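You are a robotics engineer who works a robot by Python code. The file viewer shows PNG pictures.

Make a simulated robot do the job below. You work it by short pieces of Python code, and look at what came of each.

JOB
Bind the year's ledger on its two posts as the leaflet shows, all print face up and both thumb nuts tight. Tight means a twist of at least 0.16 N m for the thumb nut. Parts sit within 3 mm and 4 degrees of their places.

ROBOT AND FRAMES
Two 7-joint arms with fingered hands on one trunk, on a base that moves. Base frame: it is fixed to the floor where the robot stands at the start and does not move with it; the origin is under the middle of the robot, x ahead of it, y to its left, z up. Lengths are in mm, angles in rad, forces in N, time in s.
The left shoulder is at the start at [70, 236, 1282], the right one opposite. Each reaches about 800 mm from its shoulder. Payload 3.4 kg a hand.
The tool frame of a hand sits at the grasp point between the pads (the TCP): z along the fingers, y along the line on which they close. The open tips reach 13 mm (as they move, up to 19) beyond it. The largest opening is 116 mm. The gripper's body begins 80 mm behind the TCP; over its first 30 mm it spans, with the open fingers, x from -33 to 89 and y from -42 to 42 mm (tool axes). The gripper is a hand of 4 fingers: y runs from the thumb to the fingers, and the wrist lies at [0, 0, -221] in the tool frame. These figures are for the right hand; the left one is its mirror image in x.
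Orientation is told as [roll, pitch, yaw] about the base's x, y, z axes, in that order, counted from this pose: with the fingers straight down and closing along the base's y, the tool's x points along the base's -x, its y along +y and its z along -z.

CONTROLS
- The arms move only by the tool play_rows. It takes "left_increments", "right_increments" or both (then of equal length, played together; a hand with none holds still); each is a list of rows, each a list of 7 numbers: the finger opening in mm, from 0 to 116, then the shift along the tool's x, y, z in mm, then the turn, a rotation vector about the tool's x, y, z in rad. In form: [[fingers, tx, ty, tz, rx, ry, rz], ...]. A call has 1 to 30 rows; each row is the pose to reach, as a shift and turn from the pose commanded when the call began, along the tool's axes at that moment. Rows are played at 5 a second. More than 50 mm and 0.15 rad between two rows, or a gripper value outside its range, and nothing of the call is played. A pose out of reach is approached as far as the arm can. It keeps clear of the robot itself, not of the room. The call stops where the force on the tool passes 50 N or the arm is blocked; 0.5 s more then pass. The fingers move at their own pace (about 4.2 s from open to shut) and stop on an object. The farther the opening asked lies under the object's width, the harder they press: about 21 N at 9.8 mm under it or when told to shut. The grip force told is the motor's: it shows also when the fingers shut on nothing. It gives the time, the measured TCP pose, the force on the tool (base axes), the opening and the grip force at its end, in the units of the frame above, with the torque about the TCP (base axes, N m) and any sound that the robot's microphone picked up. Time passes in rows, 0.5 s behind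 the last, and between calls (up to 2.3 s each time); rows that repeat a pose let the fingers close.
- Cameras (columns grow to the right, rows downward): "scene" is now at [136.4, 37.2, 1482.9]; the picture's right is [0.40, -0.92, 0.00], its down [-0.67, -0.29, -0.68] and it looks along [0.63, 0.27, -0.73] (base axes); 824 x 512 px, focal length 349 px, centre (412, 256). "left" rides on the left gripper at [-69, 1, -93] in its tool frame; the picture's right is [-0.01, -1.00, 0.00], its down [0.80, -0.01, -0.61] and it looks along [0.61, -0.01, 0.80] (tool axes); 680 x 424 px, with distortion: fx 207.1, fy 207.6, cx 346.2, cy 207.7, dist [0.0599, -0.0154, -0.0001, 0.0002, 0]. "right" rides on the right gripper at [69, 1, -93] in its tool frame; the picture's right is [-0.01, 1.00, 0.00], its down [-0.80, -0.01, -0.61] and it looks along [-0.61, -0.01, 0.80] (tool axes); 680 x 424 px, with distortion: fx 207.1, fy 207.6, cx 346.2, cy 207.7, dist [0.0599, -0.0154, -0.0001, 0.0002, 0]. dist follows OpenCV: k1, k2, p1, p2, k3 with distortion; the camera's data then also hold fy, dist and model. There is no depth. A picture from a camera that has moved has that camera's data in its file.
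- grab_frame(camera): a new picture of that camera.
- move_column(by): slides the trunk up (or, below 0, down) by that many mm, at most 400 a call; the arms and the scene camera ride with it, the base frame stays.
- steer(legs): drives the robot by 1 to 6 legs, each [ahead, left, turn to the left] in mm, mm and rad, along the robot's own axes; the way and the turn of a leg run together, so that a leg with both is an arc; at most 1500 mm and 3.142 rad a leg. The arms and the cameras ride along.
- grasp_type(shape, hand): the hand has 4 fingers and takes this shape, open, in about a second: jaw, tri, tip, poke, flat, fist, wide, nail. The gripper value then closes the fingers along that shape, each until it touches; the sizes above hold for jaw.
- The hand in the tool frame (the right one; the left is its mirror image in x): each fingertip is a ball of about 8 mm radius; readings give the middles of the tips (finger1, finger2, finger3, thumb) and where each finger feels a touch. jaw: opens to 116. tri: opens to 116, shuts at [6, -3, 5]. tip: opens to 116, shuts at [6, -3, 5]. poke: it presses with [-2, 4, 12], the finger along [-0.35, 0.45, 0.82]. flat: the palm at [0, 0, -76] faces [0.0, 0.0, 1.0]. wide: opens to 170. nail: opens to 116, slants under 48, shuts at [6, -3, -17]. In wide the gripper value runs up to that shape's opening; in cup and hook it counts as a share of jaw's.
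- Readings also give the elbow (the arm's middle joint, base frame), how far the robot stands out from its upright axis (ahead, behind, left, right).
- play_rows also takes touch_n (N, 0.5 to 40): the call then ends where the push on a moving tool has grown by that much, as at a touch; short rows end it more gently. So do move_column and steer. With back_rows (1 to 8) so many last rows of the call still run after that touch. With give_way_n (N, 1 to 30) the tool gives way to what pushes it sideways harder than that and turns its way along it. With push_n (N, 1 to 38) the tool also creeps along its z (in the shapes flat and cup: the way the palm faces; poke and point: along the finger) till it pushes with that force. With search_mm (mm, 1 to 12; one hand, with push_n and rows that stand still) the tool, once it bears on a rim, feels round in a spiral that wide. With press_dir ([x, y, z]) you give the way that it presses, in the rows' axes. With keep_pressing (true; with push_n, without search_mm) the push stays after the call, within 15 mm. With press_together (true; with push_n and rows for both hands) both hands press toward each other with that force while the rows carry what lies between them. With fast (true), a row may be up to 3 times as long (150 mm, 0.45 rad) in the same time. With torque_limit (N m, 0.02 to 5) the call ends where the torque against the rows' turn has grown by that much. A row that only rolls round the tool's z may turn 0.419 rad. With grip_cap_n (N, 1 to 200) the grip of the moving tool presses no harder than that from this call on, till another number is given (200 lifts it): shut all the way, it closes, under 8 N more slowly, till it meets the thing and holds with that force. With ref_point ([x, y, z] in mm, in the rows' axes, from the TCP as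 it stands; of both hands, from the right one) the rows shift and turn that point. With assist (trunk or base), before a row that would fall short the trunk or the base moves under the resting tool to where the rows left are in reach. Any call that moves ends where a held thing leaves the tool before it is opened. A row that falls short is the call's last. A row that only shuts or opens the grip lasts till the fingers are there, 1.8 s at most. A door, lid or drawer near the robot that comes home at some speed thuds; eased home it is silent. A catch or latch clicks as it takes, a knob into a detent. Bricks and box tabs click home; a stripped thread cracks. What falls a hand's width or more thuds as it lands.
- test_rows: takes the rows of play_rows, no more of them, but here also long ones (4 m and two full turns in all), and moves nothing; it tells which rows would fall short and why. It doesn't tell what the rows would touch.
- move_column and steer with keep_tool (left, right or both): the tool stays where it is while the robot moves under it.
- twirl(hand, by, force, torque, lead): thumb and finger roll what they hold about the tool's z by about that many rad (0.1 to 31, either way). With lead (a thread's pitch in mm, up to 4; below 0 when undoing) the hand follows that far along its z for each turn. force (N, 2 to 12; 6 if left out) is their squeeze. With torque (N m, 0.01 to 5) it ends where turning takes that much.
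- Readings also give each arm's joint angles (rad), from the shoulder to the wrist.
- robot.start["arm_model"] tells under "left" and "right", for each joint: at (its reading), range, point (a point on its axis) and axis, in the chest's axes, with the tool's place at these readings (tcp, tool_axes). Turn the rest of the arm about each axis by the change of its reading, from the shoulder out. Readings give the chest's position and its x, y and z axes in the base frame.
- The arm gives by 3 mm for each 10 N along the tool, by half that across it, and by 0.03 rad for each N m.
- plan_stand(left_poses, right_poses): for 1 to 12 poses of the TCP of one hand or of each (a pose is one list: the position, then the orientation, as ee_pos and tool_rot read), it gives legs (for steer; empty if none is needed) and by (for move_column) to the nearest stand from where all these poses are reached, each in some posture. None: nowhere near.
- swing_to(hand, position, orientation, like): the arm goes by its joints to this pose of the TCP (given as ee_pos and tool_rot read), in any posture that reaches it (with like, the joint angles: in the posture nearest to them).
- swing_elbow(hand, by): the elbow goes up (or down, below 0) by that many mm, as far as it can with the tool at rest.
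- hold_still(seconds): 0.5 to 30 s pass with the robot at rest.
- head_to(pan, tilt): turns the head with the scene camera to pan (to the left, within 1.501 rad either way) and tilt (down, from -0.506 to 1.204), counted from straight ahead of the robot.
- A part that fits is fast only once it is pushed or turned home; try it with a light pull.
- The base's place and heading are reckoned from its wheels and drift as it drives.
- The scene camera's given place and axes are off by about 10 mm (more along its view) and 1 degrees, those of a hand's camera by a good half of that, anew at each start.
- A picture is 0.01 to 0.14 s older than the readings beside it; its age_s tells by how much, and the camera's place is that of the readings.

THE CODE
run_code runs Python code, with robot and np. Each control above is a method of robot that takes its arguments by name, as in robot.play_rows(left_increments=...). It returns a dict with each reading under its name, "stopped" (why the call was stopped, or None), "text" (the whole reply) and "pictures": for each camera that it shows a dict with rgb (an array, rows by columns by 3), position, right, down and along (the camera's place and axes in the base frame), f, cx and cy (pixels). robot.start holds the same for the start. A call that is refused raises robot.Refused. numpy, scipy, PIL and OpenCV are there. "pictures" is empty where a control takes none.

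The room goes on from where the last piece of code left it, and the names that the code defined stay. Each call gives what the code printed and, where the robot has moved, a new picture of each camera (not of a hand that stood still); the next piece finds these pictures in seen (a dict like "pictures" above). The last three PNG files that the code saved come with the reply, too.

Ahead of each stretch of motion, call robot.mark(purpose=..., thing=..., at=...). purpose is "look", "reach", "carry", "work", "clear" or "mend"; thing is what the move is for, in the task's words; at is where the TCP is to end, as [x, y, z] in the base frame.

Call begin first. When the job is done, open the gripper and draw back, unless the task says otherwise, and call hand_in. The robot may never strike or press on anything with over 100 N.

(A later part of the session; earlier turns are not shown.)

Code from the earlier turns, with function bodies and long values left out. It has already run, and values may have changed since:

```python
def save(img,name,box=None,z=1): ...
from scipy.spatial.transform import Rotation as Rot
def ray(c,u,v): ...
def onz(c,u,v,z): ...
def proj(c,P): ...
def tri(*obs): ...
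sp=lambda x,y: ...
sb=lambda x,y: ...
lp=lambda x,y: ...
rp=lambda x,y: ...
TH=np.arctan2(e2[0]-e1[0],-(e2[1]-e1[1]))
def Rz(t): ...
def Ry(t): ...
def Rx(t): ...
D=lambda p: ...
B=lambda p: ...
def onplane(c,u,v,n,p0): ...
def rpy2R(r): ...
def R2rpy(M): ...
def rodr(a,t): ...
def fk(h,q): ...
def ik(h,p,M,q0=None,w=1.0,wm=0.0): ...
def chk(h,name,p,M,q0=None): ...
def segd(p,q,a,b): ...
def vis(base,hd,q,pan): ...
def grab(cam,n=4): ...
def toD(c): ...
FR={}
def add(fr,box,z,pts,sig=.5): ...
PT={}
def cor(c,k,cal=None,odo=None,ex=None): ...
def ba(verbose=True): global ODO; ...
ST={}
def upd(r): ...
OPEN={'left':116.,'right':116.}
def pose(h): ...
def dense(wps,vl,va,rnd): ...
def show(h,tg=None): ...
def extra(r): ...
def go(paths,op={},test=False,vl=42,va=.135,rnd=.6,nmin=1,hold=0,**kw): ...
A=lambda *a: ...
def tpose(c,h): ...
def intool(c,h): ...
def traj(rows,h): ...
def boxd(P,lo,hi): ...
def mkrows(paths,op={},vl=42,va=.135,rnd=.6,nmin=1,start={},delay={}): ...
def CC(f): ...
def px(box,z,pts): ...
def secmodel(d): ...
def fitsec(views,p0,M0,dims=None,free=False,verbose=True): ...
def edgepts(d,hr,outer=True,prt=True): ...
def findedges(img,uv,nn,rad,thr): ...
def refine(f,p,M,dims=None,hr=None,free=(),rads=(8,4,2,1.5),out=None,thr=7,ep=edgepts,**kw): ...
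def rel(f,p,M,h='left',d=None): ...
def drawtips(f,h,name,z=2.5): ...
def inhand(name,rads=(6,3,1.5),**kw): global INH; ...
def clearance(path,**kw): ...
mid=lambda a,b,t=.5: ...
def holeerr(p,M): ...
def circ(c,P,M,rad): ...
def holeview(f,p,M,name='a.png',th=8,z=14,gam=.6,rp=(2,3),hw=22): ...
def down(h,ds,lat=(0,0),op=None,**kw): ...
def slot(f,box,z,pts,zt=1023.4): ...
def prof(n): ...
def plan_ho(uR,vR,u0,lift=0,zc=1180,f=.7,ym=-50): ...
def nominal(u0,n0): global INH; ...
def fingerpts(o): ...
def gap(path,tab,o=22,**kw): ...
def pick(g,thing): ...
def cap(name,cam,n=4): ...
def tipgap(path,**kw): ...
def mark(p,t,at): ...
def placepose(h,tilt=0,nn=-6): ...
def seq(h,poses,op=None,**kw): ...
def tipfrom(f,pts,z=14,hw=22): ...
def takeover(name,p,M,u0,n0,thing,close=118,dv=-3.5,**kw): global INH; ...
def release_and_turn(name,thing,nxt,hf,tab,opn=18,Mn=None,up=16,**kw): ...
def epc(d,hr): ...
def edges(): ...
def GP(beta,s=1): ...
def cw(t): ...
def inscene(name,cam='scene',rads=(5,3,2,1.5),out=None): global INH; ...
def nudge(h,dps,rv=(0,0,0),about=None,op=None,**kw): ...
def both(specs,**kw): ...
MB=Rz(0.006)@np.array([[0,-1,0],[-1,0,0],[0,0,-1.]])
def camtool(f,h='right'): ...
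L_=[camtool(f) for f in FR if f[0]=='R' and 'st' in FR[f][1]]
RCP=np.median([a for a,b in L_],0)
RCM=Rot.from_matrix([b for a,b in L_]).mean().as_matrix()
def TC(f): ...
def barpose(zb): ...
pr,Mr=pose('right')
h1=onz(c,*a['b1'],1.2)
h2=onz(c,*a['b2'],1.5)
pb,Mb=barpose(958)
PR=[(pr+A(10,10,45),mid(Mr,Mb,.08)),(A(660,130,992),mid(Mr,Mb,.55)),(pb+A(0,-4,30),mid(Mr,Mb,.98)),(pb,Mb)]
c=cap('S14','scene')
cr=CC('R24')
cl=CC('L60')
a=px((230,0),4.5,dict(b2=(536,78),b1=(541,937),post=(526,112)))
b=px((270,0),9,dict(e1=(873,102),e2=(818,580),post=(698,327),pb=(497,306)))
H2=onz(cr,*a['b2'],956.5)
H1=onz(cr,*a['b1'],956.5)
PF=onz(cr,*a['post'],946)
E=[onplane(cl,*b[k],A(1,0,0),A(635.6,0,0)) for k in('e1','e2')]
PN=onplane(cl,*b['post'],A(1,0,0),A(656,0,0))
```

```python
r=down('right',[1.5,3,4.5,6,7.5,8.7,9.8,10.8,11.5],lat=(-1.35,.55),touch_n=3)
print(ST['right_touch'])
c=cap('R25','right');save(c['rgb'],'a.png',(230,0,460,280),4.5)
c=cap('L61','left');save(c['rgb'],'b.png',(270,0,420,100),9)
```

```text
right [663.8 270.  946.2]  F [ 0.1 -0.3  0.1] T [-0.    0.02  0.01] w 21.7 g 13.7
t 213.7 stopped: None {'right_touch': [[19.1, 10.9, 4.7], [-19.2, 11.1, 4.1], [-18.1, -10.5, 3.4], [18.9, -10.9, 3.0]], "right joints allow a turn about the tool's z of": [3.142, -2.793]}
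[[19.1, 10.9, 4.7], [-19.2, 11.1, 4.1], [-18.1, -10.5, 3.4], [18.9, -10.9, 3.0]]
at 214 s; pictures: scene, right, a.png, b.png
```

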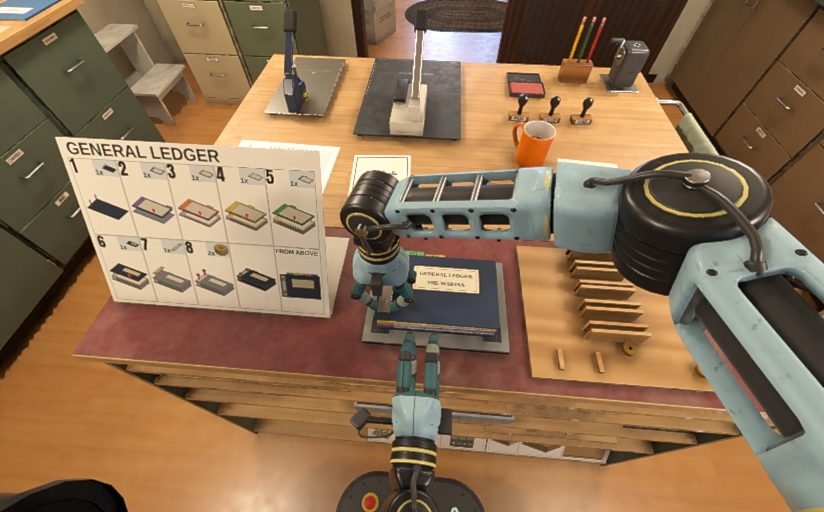

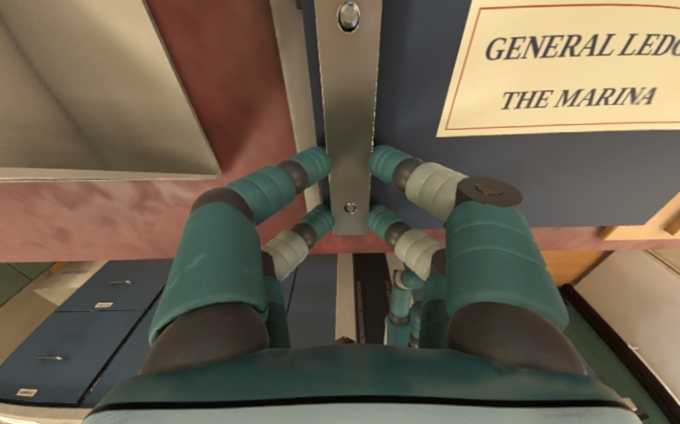

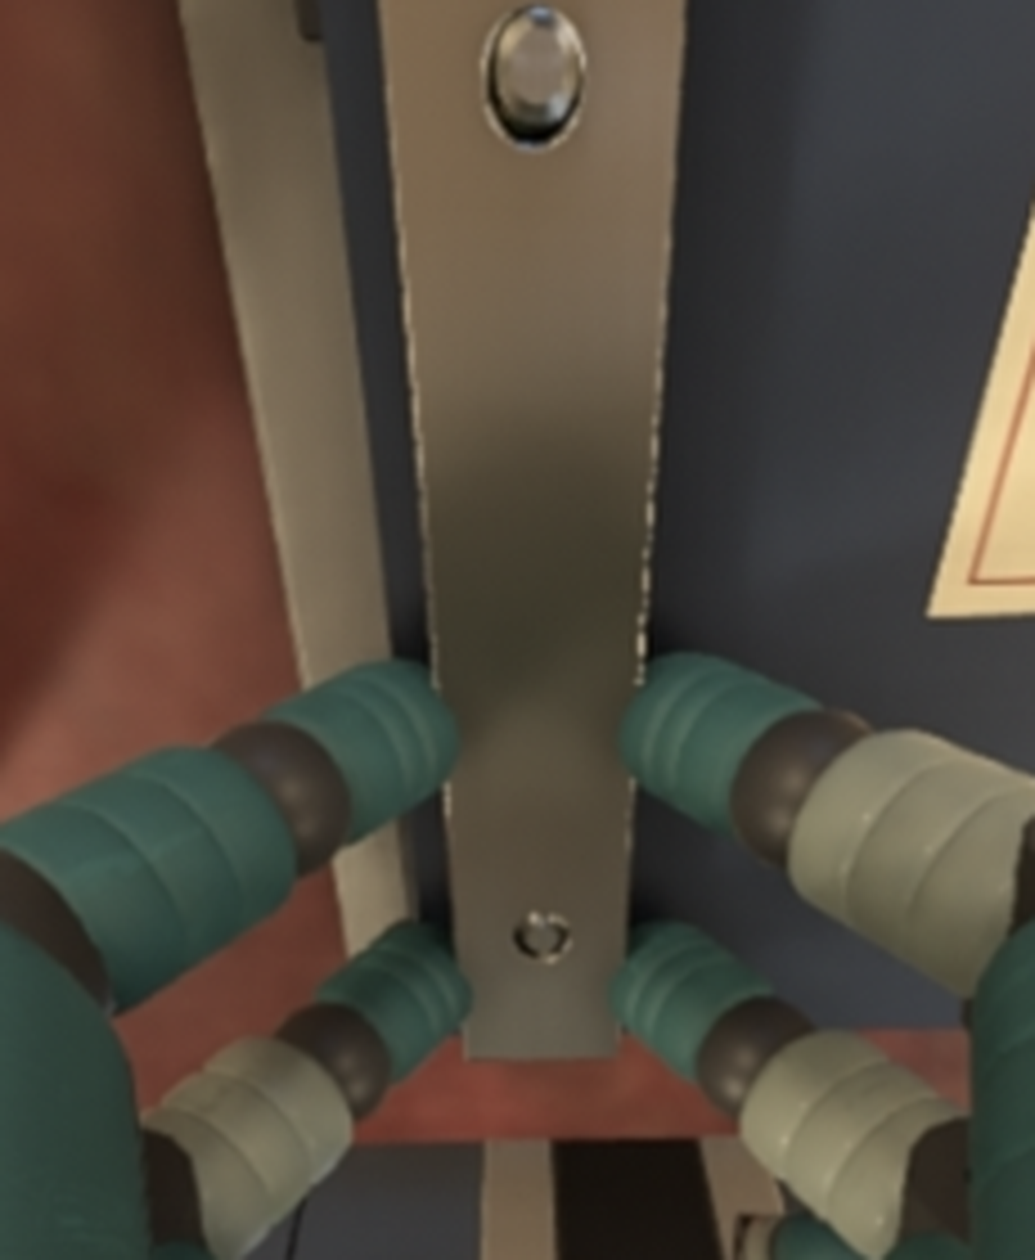

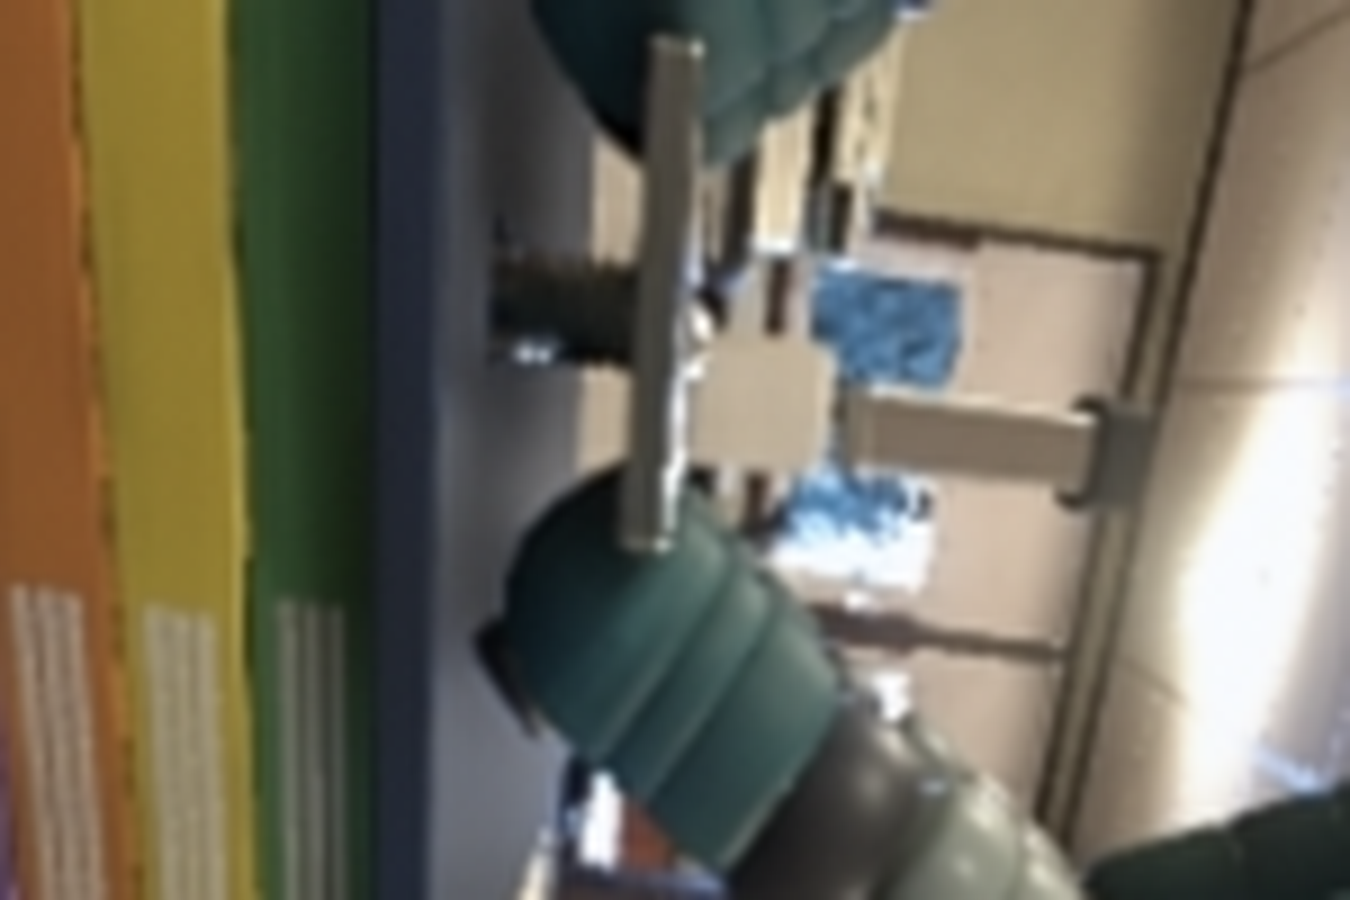

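```python
mark('clear','metal bar',pose('right')[0])
r=both({'right':[(10,(0,0,-1)),(36,(0,0,-1.2)),(36,(0,0,-1.2)),(36,(0,0,-1.2)),(36,(0,0,-.5))]})
print(ST['right_touch'])
c=cap('R26','right');save(c['rgb'],'a.png',(230,0,460,280),4.5)
c=cap('L62','left');save(c['rgb'],'b.png',(270,0,420,100),9)
```

```text
right [663.7 270.4 946.2]  F [-0.1  1.5  1.4] T [-0.03 -0.01 -0.05] w 36.5 g 0.1
t 215.3 stopped: None {'right_touch': [[19.1, 27.6, 13.9], [-17.2, 28.1, 15.0], None, None], "right joints allow a turn about the tool's z of": [3.142, -2.793]}
[[19.1, 27.6, 13.9], [-17.2, 28.1, 15.0], None, None]
at 215 s; pictures: scene, right, a.png, b.png
```

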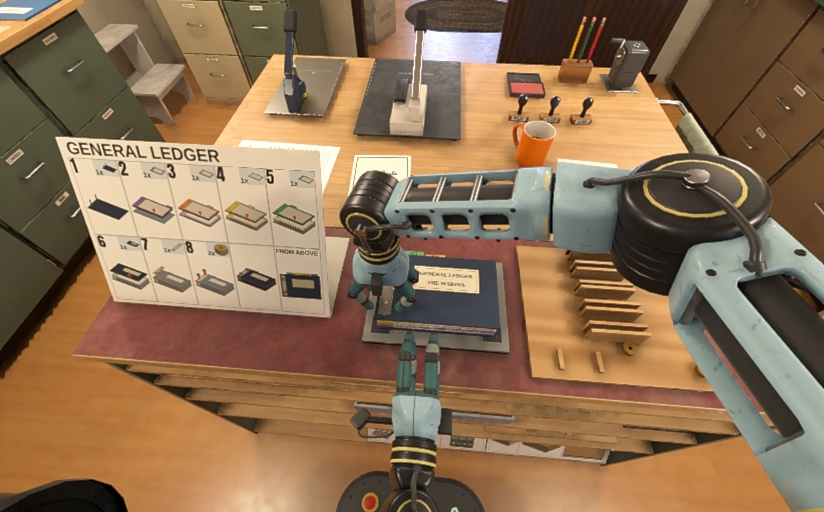

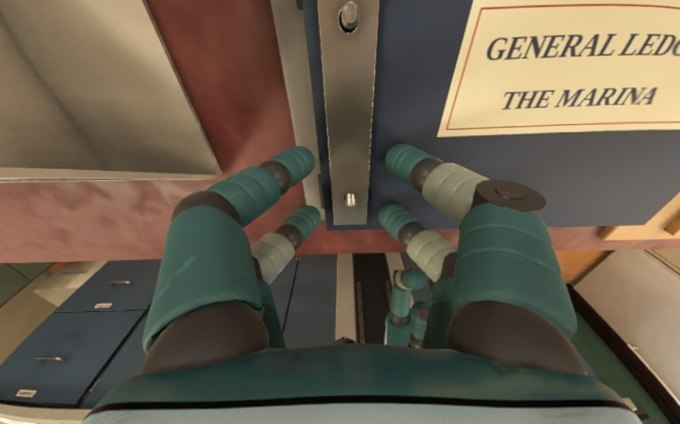

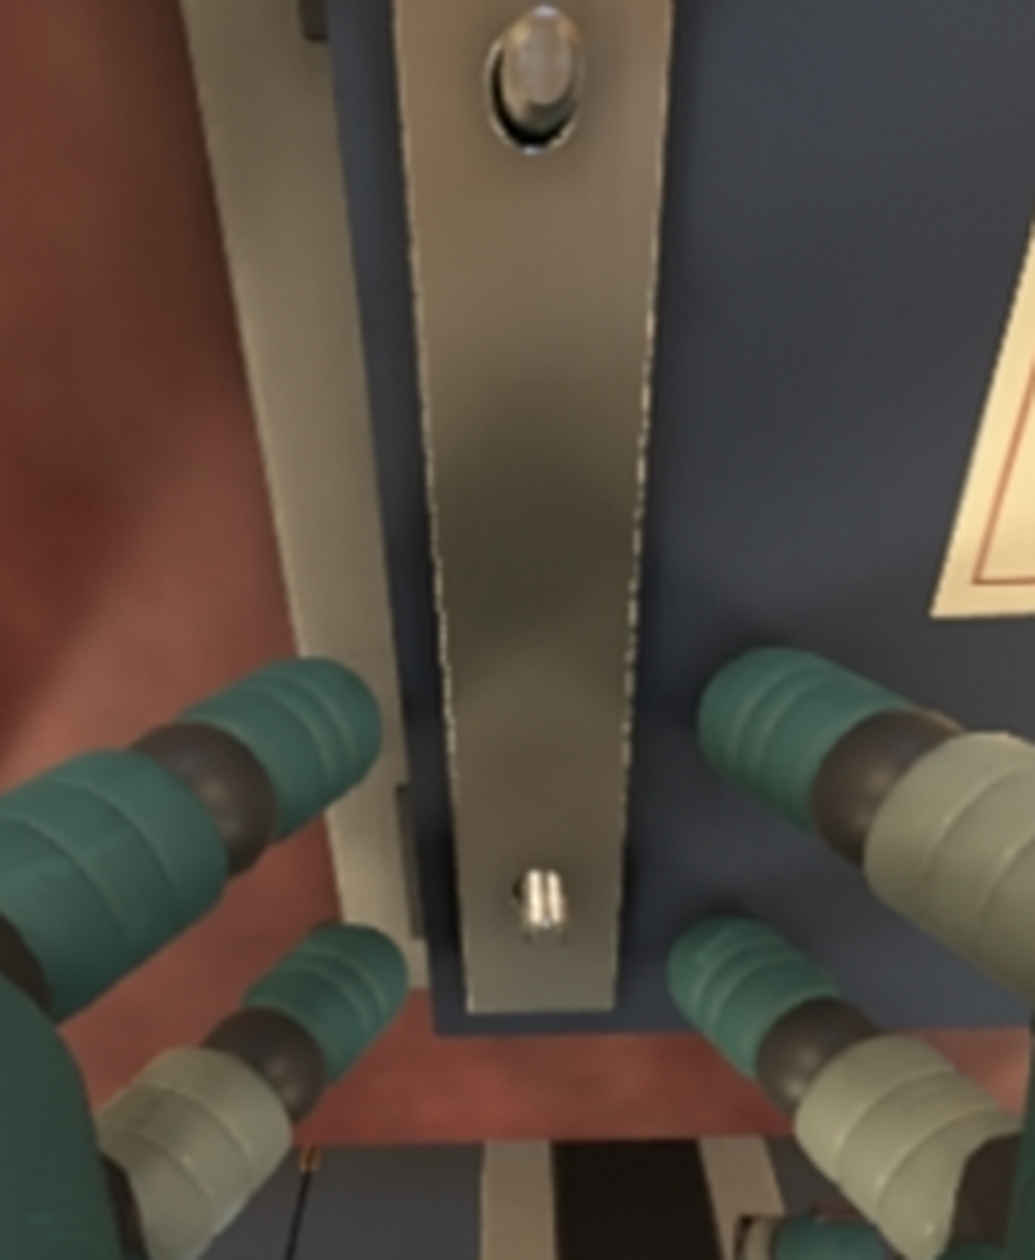

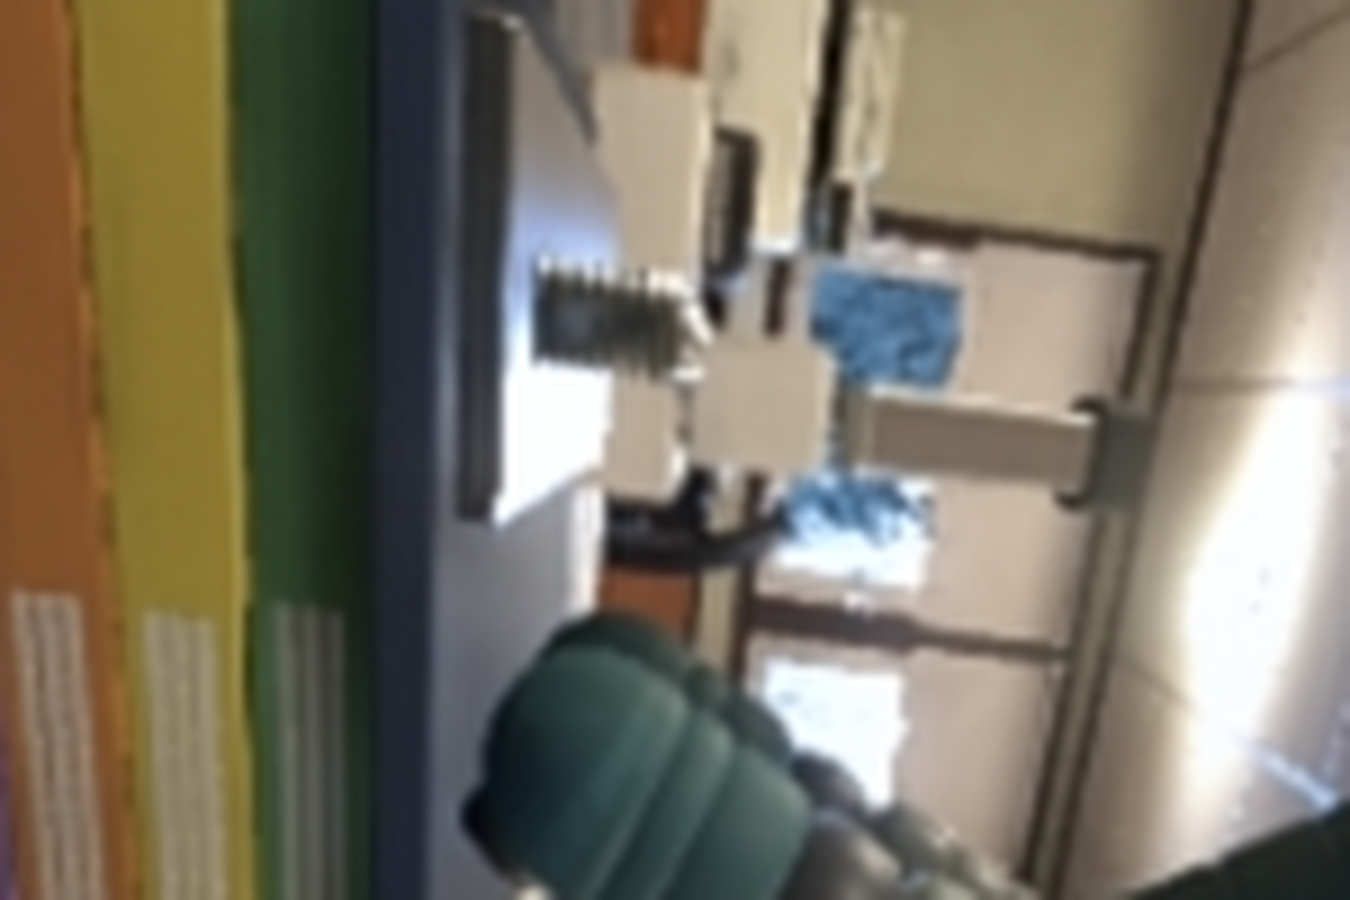

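```python
pr,Mr=pose('right')
MN=np.array([[1,0,0],[0,-1,0],[0,0,-1.]])
mark('clear','metal bar',pr+A(5,-25,45))
r=go({'right':[(pr+A(0,0,25),Mr),(pr+A(5,-25,45),MN)]},{'right':40},vl=25)
r=upd(robot.grasp_type(shape='tip',hand='right'));OPEN['right']=ST['right_width'];print(r['text'])
```

```text
right [671.7 245.1 990. ] err [ 3.  -0.2 -1.2] [0.003 0.001 0.004] F [-0.9  0.  -0.8] T [0.   0.01 0.02] w 40.6 g 0.1
t 216.6 stopped: None {"right joints allow a turn about the tool's z of": [3.142, -2.793]}
time: 217.5
left_ee_pos: [454.1, 407.4, 956.6]
left_tool_rot: [-1.553, 0.096, 1.964]
left_ft_force: [0.2, -0.3, -0.2]
left_wrist_torque: [-0.04, 0.02, 0.02]
left_width: 12.3
left_grip_force: 0.1
left_shape: jaw
left_fingertips: [[-19.8, 13.9, 3.3], [19.5, 12.8, 3.3], [19.1, -13.8, 5.8], [-18.8, -13.9, 5.3]]
left_joint angles: [-0.538, 0.103, -0.892, 1.826, -2.035, -0.909, -1.279]
left_elbow: [-6.2, 474.0, 1036.1]
right_ee_pos: [525.5, 484.8, 989.7]
right_tool_rot: [-0.002, -0.001, -2.742]
right_ft_force: [-0.6, 0.3, -0.1]
right_wrist_torque: [0.01, -0.01, 0.01]
right_width: 114.4
right_grip_force: 0.1
right_shape: tip
right_fingertips: [[19.0, 64.9, 4.7], [-19.9, 63.8, 4.7], [-19.6, -64.3, 5.4], [19.1, -64.4, 4.8]]
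right_joint angles: [1.609, 0.094, -1.829, 1.463, -1.503, 1.321, -0.222]
right_elbow: [550.1, 190.8, 1282.3]
trunk travel left (down, up): [-789.0, 151.0]
robot x, y, heading: [139.9, 271.9, 0.391]
stands out: [533.0, 263.0, 309.0, 299.0]
chest position: [141.9, 274.6, 1280.1]
chest axes: [[0.9232, 0.3842, -0.0016], [-0.3842, 0.9232, -0.0001], [0.0014, 0.0007, 1.0]]
head pan, tilt: [0.082, 0.948]
at 217 s; pictures: scene, right
```

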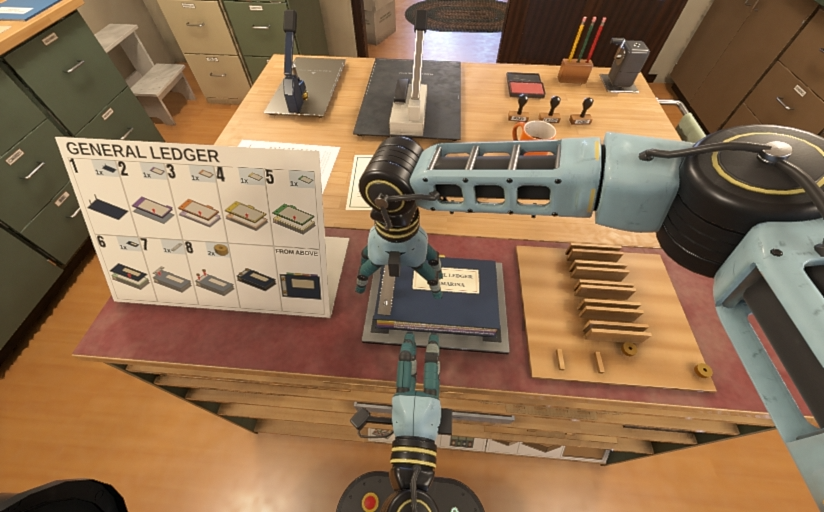

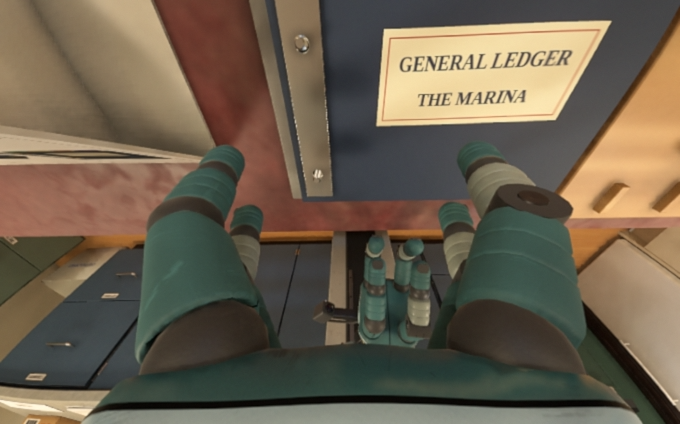

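```python
c=cap('S15','scene');c=cap('R27','right');c=cap('L63','left')
pr,Mr=pose('right');n2=PT['n2'].copy();print(n2,PT['n1'])
g=A(n2[0]-14,n2[1],945)
PR=[(A(660,120,990),MN),(g+A(5,25,35),MN),(g,MN)]
rows=mkrows({'right':PR},{'right':36});t=robot.test_rows(**rows)['text'];print(t)
if t.startswith('every row'):
    mark('reach','thumb nut',A(g[0],g[1],902))
    r=go({'right':PR},{'right':36})
    print(ST['right_fingertips'])
    c=cap('R28','right');save(c['rgb'],'a.png',None,2.2)
save(CC('S15')['rgb'],'b.png',(600,320,730,395),10)
```

```text
[ 595.798 -269.5    901.075] [ 623.441 -156.33   901.107]
every row is in reach
right fingertips at the last pose, as now bent (base frame): [[680.0, -77.0, 939.0], [645.0, -91.0, 939.0], [596.0, 27.0, 939.0], [631.0, 42.0, 939.0]]
right [ 578.8 -268.6  944.6] err [-3.   0.9 -0.4] [-0.    -0.003 -0.003] F [ 0.4  0.8 -0.1] T [ 0.   -0.02 -0.02] w 34.8 g 0.0
t 222.0 stopped: None {"right joints allow a turn about the tool's z of": [4.189, -1.571]}
[[19.2, 25.3, 3.1], [-19.6, 25.7, 5.6], [-19.1, -26.2, 4.9], [18.6, -26.7, 5.7]]
at 222 s; pictures: scene, right, a.png, b.png
```

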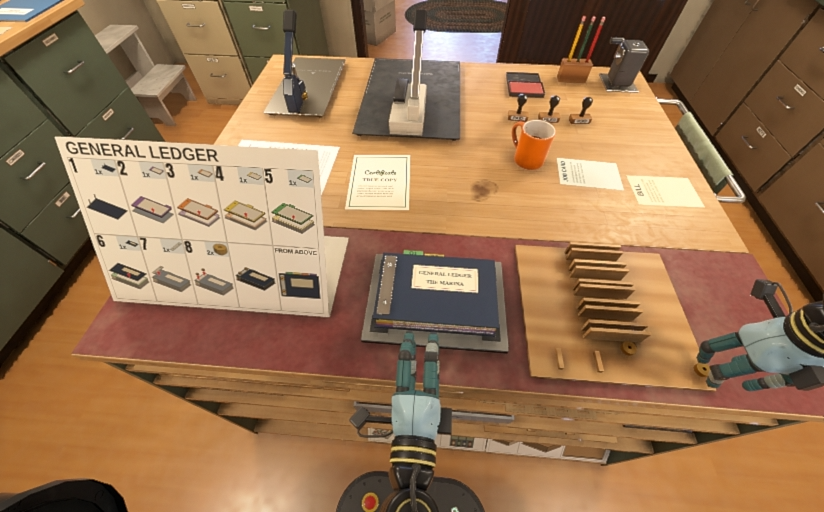

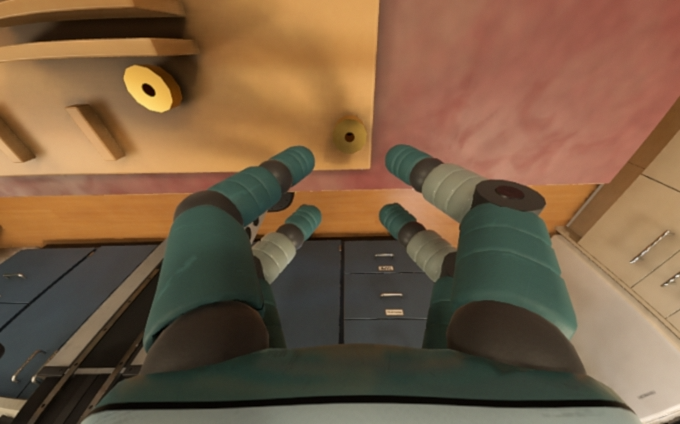

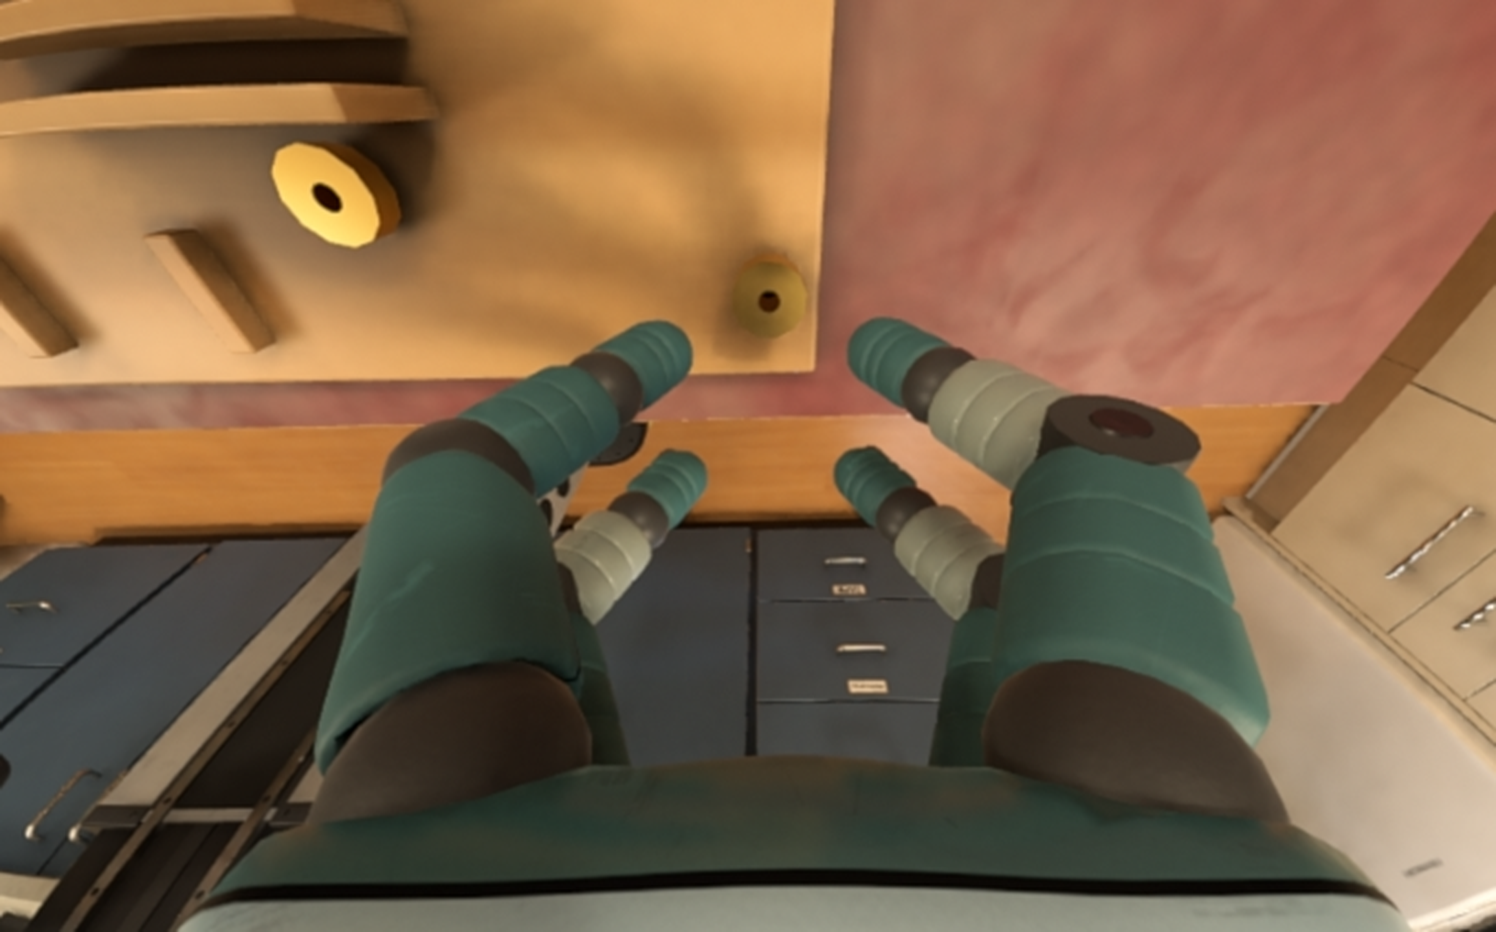

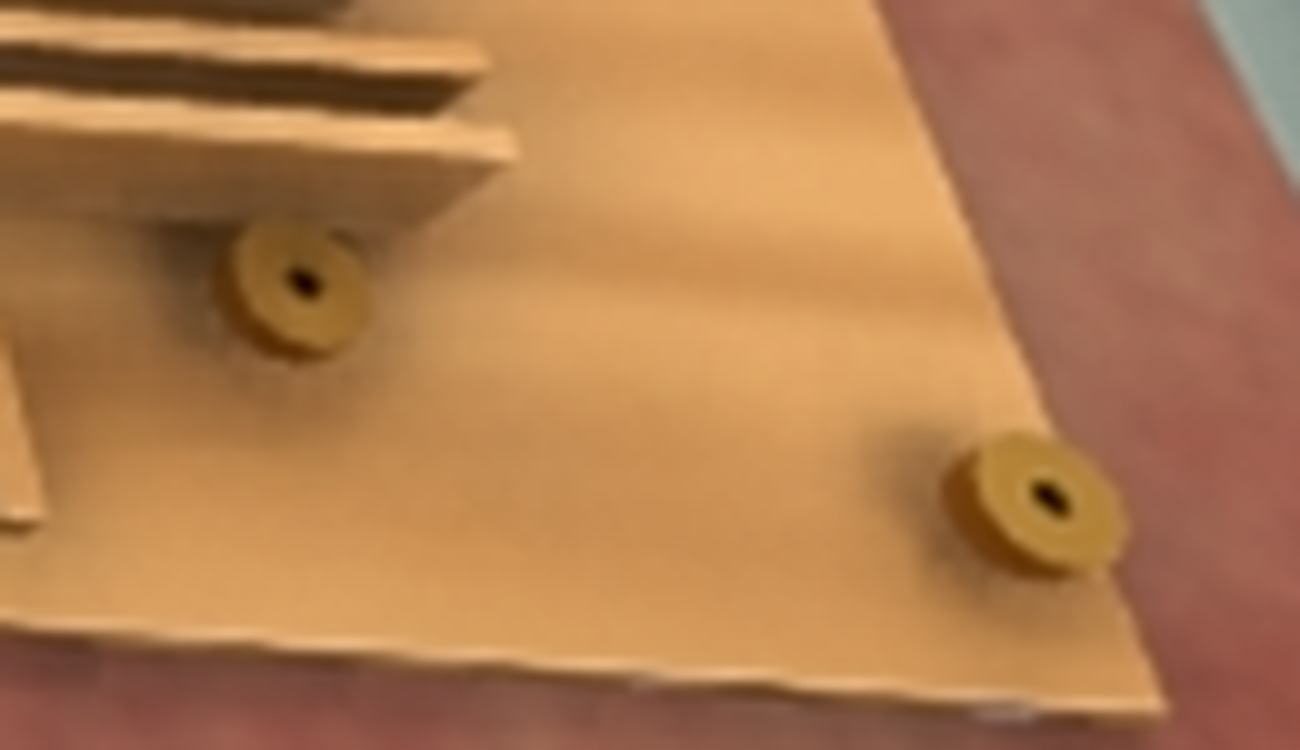

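```python
cr=CC('R28');cs=CC('S15')
save(cr['rgb'],'a.png',(320,105,380,165),16);save(cr['rgb'],'b.png',(110,50,200,125),14)
```

```text
at 222 s; pictures: a.png, b.png
```

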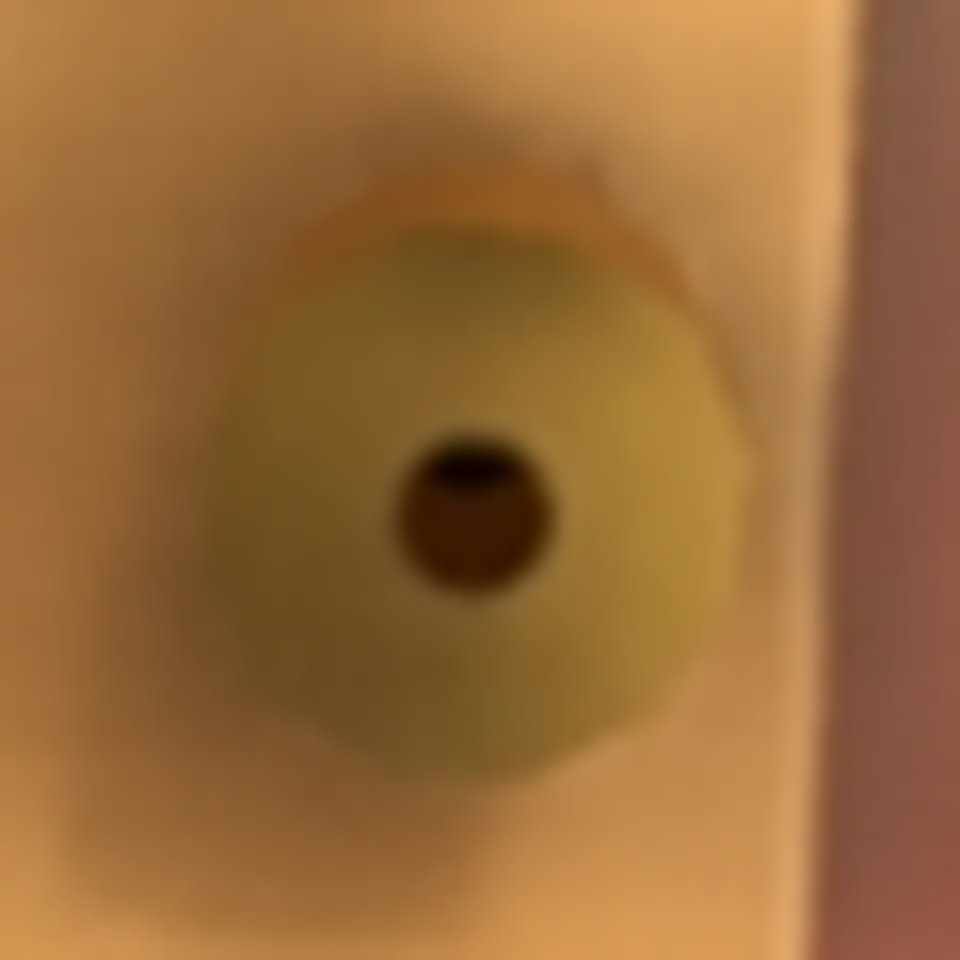

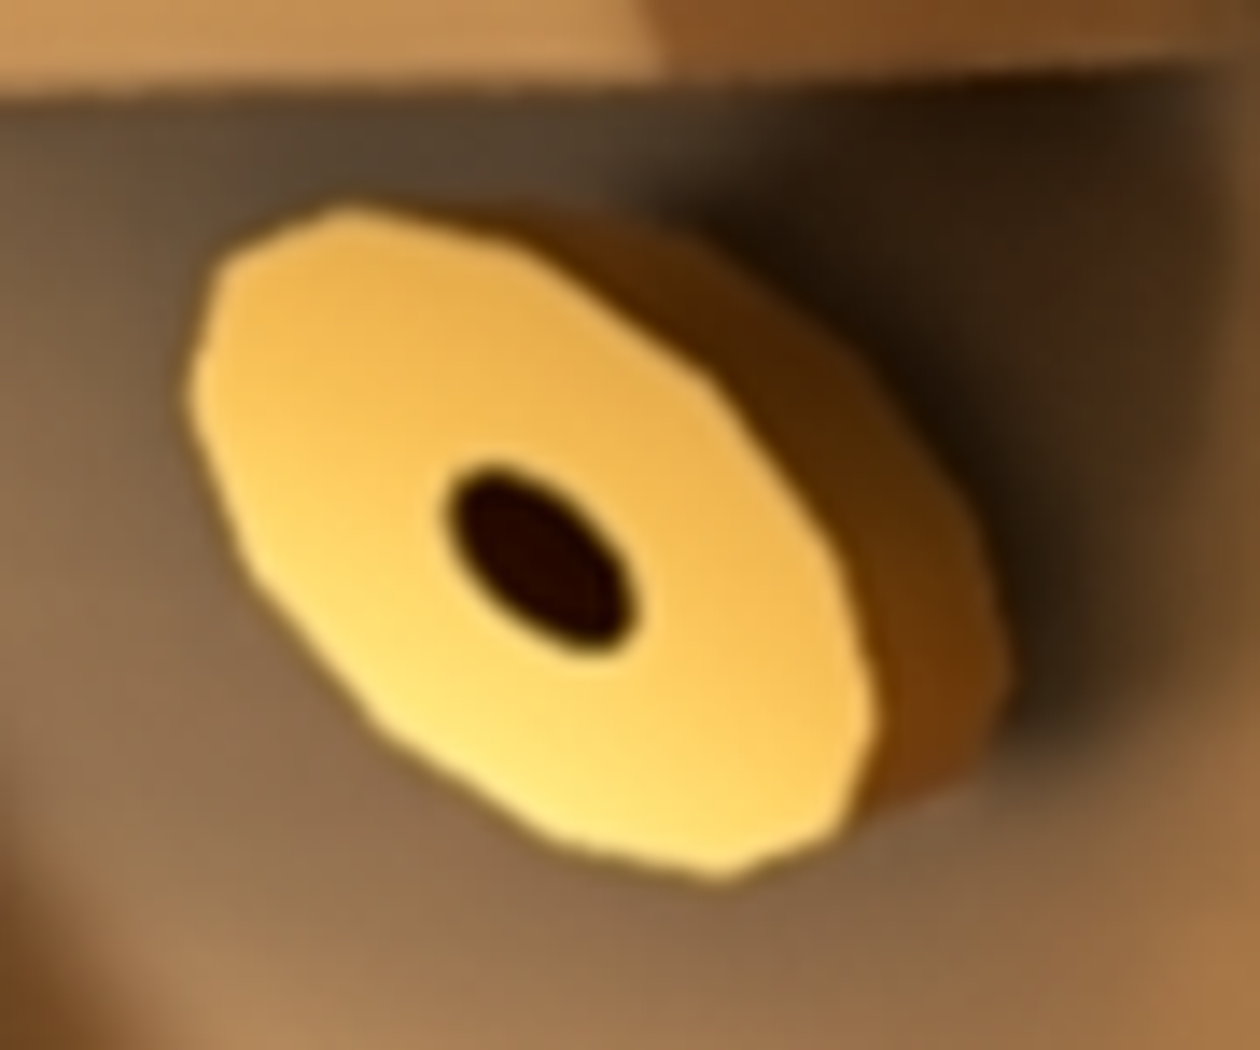

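```python
a2=px((320,105),16,dict(c=(474,517)));a1=px((110,50),14,dict(c=(542,560)));s=px((600,320),10,dict(n1=(302,283),n2=(1050,497)))
N1,e=tri((cr,*a1['c']),(cs,*s['n1']));print(N1,e);N2,e=tri((cr,*a2['c']),(cs,*s['n2']));print(N2,e)
for q in [(350,205),(518,247),(708,378),(836,560),(880,718),(840,832),(724,882),(555,842),(385,735),(250,577),(186,395),(220,266)]:
    P=onz(cr,*px((110,50),14,dict(c=q))['c'],899.5)-onz(cr,*a1['c'],899.5);print(np.hypot(*P[:2]).round(1),np.degrees(np.arctan2(P[1],P[0])).round(),end=' | ')
print()
for q in [(757,470),(702,338),(580,245),(405,228),(735,600),(530,778),(200,560)]:
    P=onz(cr,*px((320,105),16,dict(c=q))['c'],899.5)-onz(cr,*a2['c'],899.5);print(np.hypot(*P[:2]).round(1),np.degrees(np.arctan2(P[1],P[0])).round(),end=' | ')
T=onz(cr,*px((110,50),14,dict(c=(880,718)))['c'],899.5)
print();
for z in(892,890,888,887): print(z,(proj(cr,A(T[0],T[1],z))[0]-[110,50]+.5)*14)
print(onz(cr,*a2['c'],899.5),onz(cr,*a1['c'],899.5))
def campose(f):
    k=CC(f);M=Rot.from_matrix(np.stack([k['right'],k['down'],k['along']],1)@RCM.T).as_matrix();return k['position']-M@RCP,M
print(campose('R28'),pose('right'))
```

```text
[ 624.312 -156.15   899.857] [0.5, 0.5]
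[ 596.921 -270.154  899.59 ] [0.3, 0.3]
11.7 0.0 | 11.7 -27.0 | 11.9 -58.0 | 11.7 -90.0 | 11.8 -119.0 | 11.9 -148.0 | 12.1 -178.0 | 12.0 151.0 | 12.1 122.0 | 12.0 93.0 | 11.7 61.0 | 11.6 32.0 | 
11.8 -82.0 | 11.6 -53.0 | 11.4 -22.0 | 11.6 13.0 | 11.6 -109.0 | 11.6 -168.0 | 11.7 98.0 | 
892 [992.66  684.234]
890 [1020.777  675.682]
888 [1048.212  667.333]
887 [1061.682  663.232]
[ 597.149 -269.944  899.5  ] [ 624.701 -155.606  899.5  ]
(array([ 579.497, -269.906,  943.64 ]), array([[ 1.   , -0.002,  0.004],
       [-0.002, -1.   ,  0.002],
       [ 0.004, -0.002, -1.   ]])) (array([ 578.813, -268.587,  944.6  ]), array([[ 1.   , -0.003,  0.003],
       [-0.003, -1.   , -0.   ],
       [ 0.003, -0.   , -1.   ]]))
at 222 s; pictures: none, as the robot has not moved
```

```python
def usecam(f):
    p,M=campose(f);p2,M2=pose('right');M=mid(M,M2,.5)
    ST['right_ee_pos']=B(p);ST['right_tool_rot']=R2rpy(Rz(TH)@M)
usecam('R28')
PIN=A(19,-.4,0)
N2=A(597.15,-269.95,899.5);N1=A(624.3,-156.1,899.5)
Mg=Rz(-.12)@MN;g=A(N2[0],N2[1],902.2)-Mg@PIN
r=go({'right':[(g+A(0,0,20),Mg),(g,Mg)]},{'right':36},vl=12,va=.06,touch_n=3)
print(ST['right_touch'])
c=cap('R29','right');save(c['rgb'],'a.png',(270,110,430,210),9)
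```

```text
right [ 577.5 -265.9  903. ] err [-0.8  2.2  0.8] [0.003 0.002 0.005] F [0.1 0.5 0.2] T [0.01 0.05 0.02] w 34.8 g 0.0
t 224.2 stopped: None {"right joints allow a turn about the tool's z of": [4.189, -1.745]}
[[19.1, 27.6, 13.9], [-17.2, 28.1, 15.0], None, None]
at 224 s; pictures: scene, right, a.png
```

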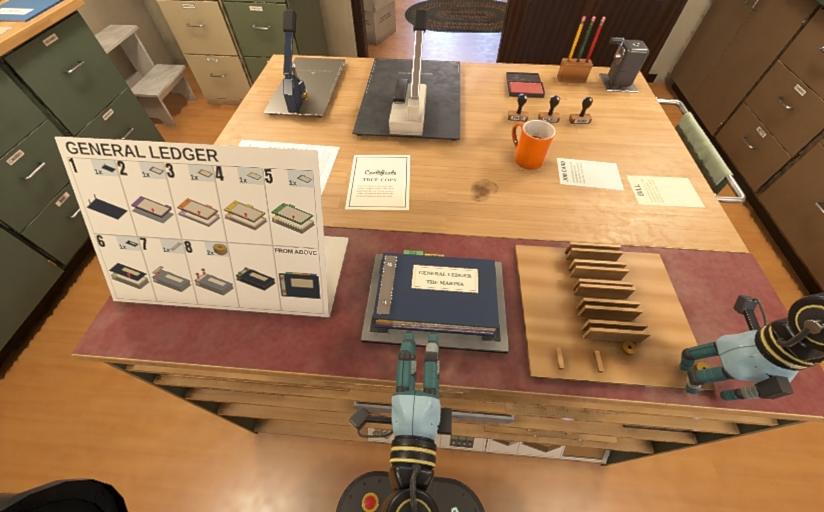

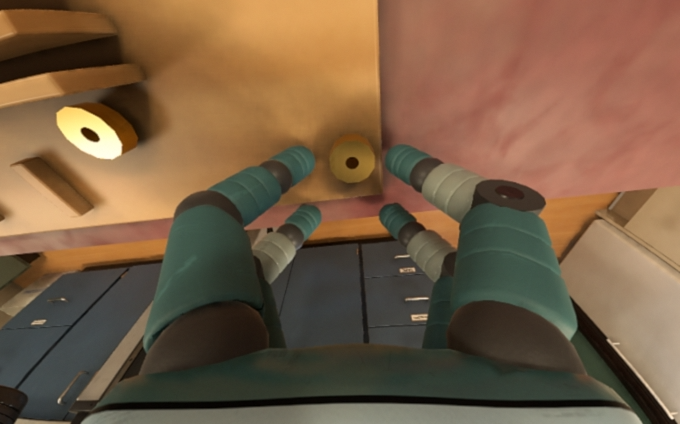

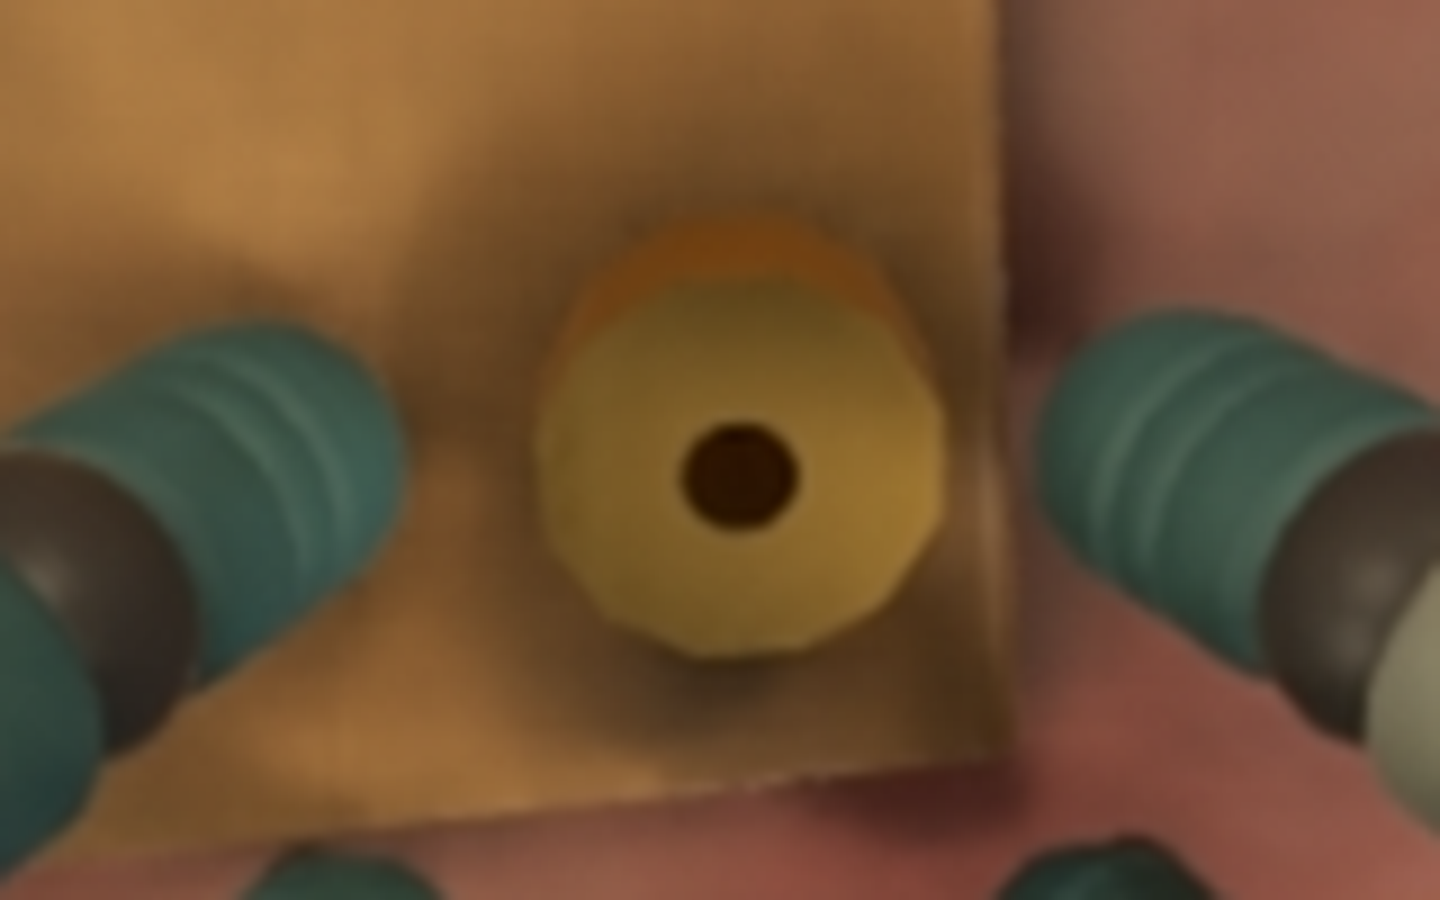

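```python
c=TC('R29');a=px((270,110),9,dict(c=(740,476),l=(537,476),r=(944,470),tl=(408,462),tr=(1036,450)))
for z in(2,3,4): print(z,{k:onz(c,*v,z).round(1) for k,v in a.items()})
print(campose('R29')[0])
print(tri((CC('R29'),*a['c']),(CC('R28'),*a2['c']),(cs,*s['n2'])))
```

```text
2 {'c': array([19.1,  0.7,  2. ]), 'l': array([ 19.3, -10.6,   2. ]), 'r': array([19.2, 12.2,  2. ]), 'tl': array([ 20.2, -17.7,   2. ]), 'tr': array([20.2, 17.2,  2. ])}
3 {'c': array([18.6,  0.8,  3. ]), 'l': array([ 18.8, -10.7,   3. ]), 'r': array([18.7, 12.3,  3. ]), 'tl': array([ 19.8, -17.9,   3. ]), 'tr': array([19.8, 17.4,  3. ])}
4 {'c': array([18.1,  0.8,  4. ]), 'l': array([ 18.3, -10.8,   4. ]), 'r': array([18.2, 12.4,  4. ]), 'tl': array([ 19.3, -18.1,   4. ]), 'tr': array([19.3, 17.6,  4. ])}
[ 578.359 -266.501  903.032]
(array([ 596.856, -269.787,  899.985]), [0.4, 0.5, 0.4])
at 224 s; pictures: none, as the robot has not moved
```

```python
def trows(L,h='right',**kw):
    r=upd(robot.play_rows(**{h+'_increments':[[float(v) for v in w]+[0.]*(7-len(w)) for w in L]},**kw));OPEN[h]=L[-1][0];show(h);extra(r);return r
r=trows([(36,-.3,.8,1.2),(10,-.4,1.1,1.8)]+[(10,-.4,1.1,2.0)]*3,grip_cap_n=8)
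print(ST['right_fingertips'])
if 15<ST['right_width']<26:
    mark('carry','thumb nut',A(717,271,960))
    r=down('right',[-4,-12,-20,-28])
    print(ST['right_fingertips'])
c=cap('R30','right');save(c['rgb'],'a.png',(270,110,430,250),8)
```

```text
right [ 577.5 -267.   901.7]  F [ 0.6 -0.   1.1] T [ 0.02  0.01 -0.01] w 16.9 g 7.9
t 225.8 stopped: None {'left_mean force': [0.25, -0.04, 0.08], 'right_mean force': [-0.48, 0.23, -0.27], 'right_touch': [[17.6, 11.9, 2.8], None, None, [19.4, -10.6, 5.2]], "right joints allow a turn about the tool's z of": [4.189, -1.745]}
[[19.1, 16.7, 3.7], [-19.4, 7.2, 0.4], [-18.9, -7.6, 2.0], [18.9, -15.7, 4.2]]
right [ 576.7 -266.6  929.9]  F [ 0.1 -0.2 -0.6] T [ 0.03  0.03 -0.02] w 16.5 g 8.4
t 227.1 stopped: None {'right_touch': [[17.6, 12.6, 4.2], None, None, [19.7, -10.3, 4.5]], "right joints allow a turn about the tool's z of": [4.189, -1.745]}
[[19.1, 16.7, 3.7], [-19.4, 7.2, 0.4], [-18.9, -7.6, 2.0], [18.9, -15.7, 4.2]]
at 227 s; pictures: scene, right, a.png
```

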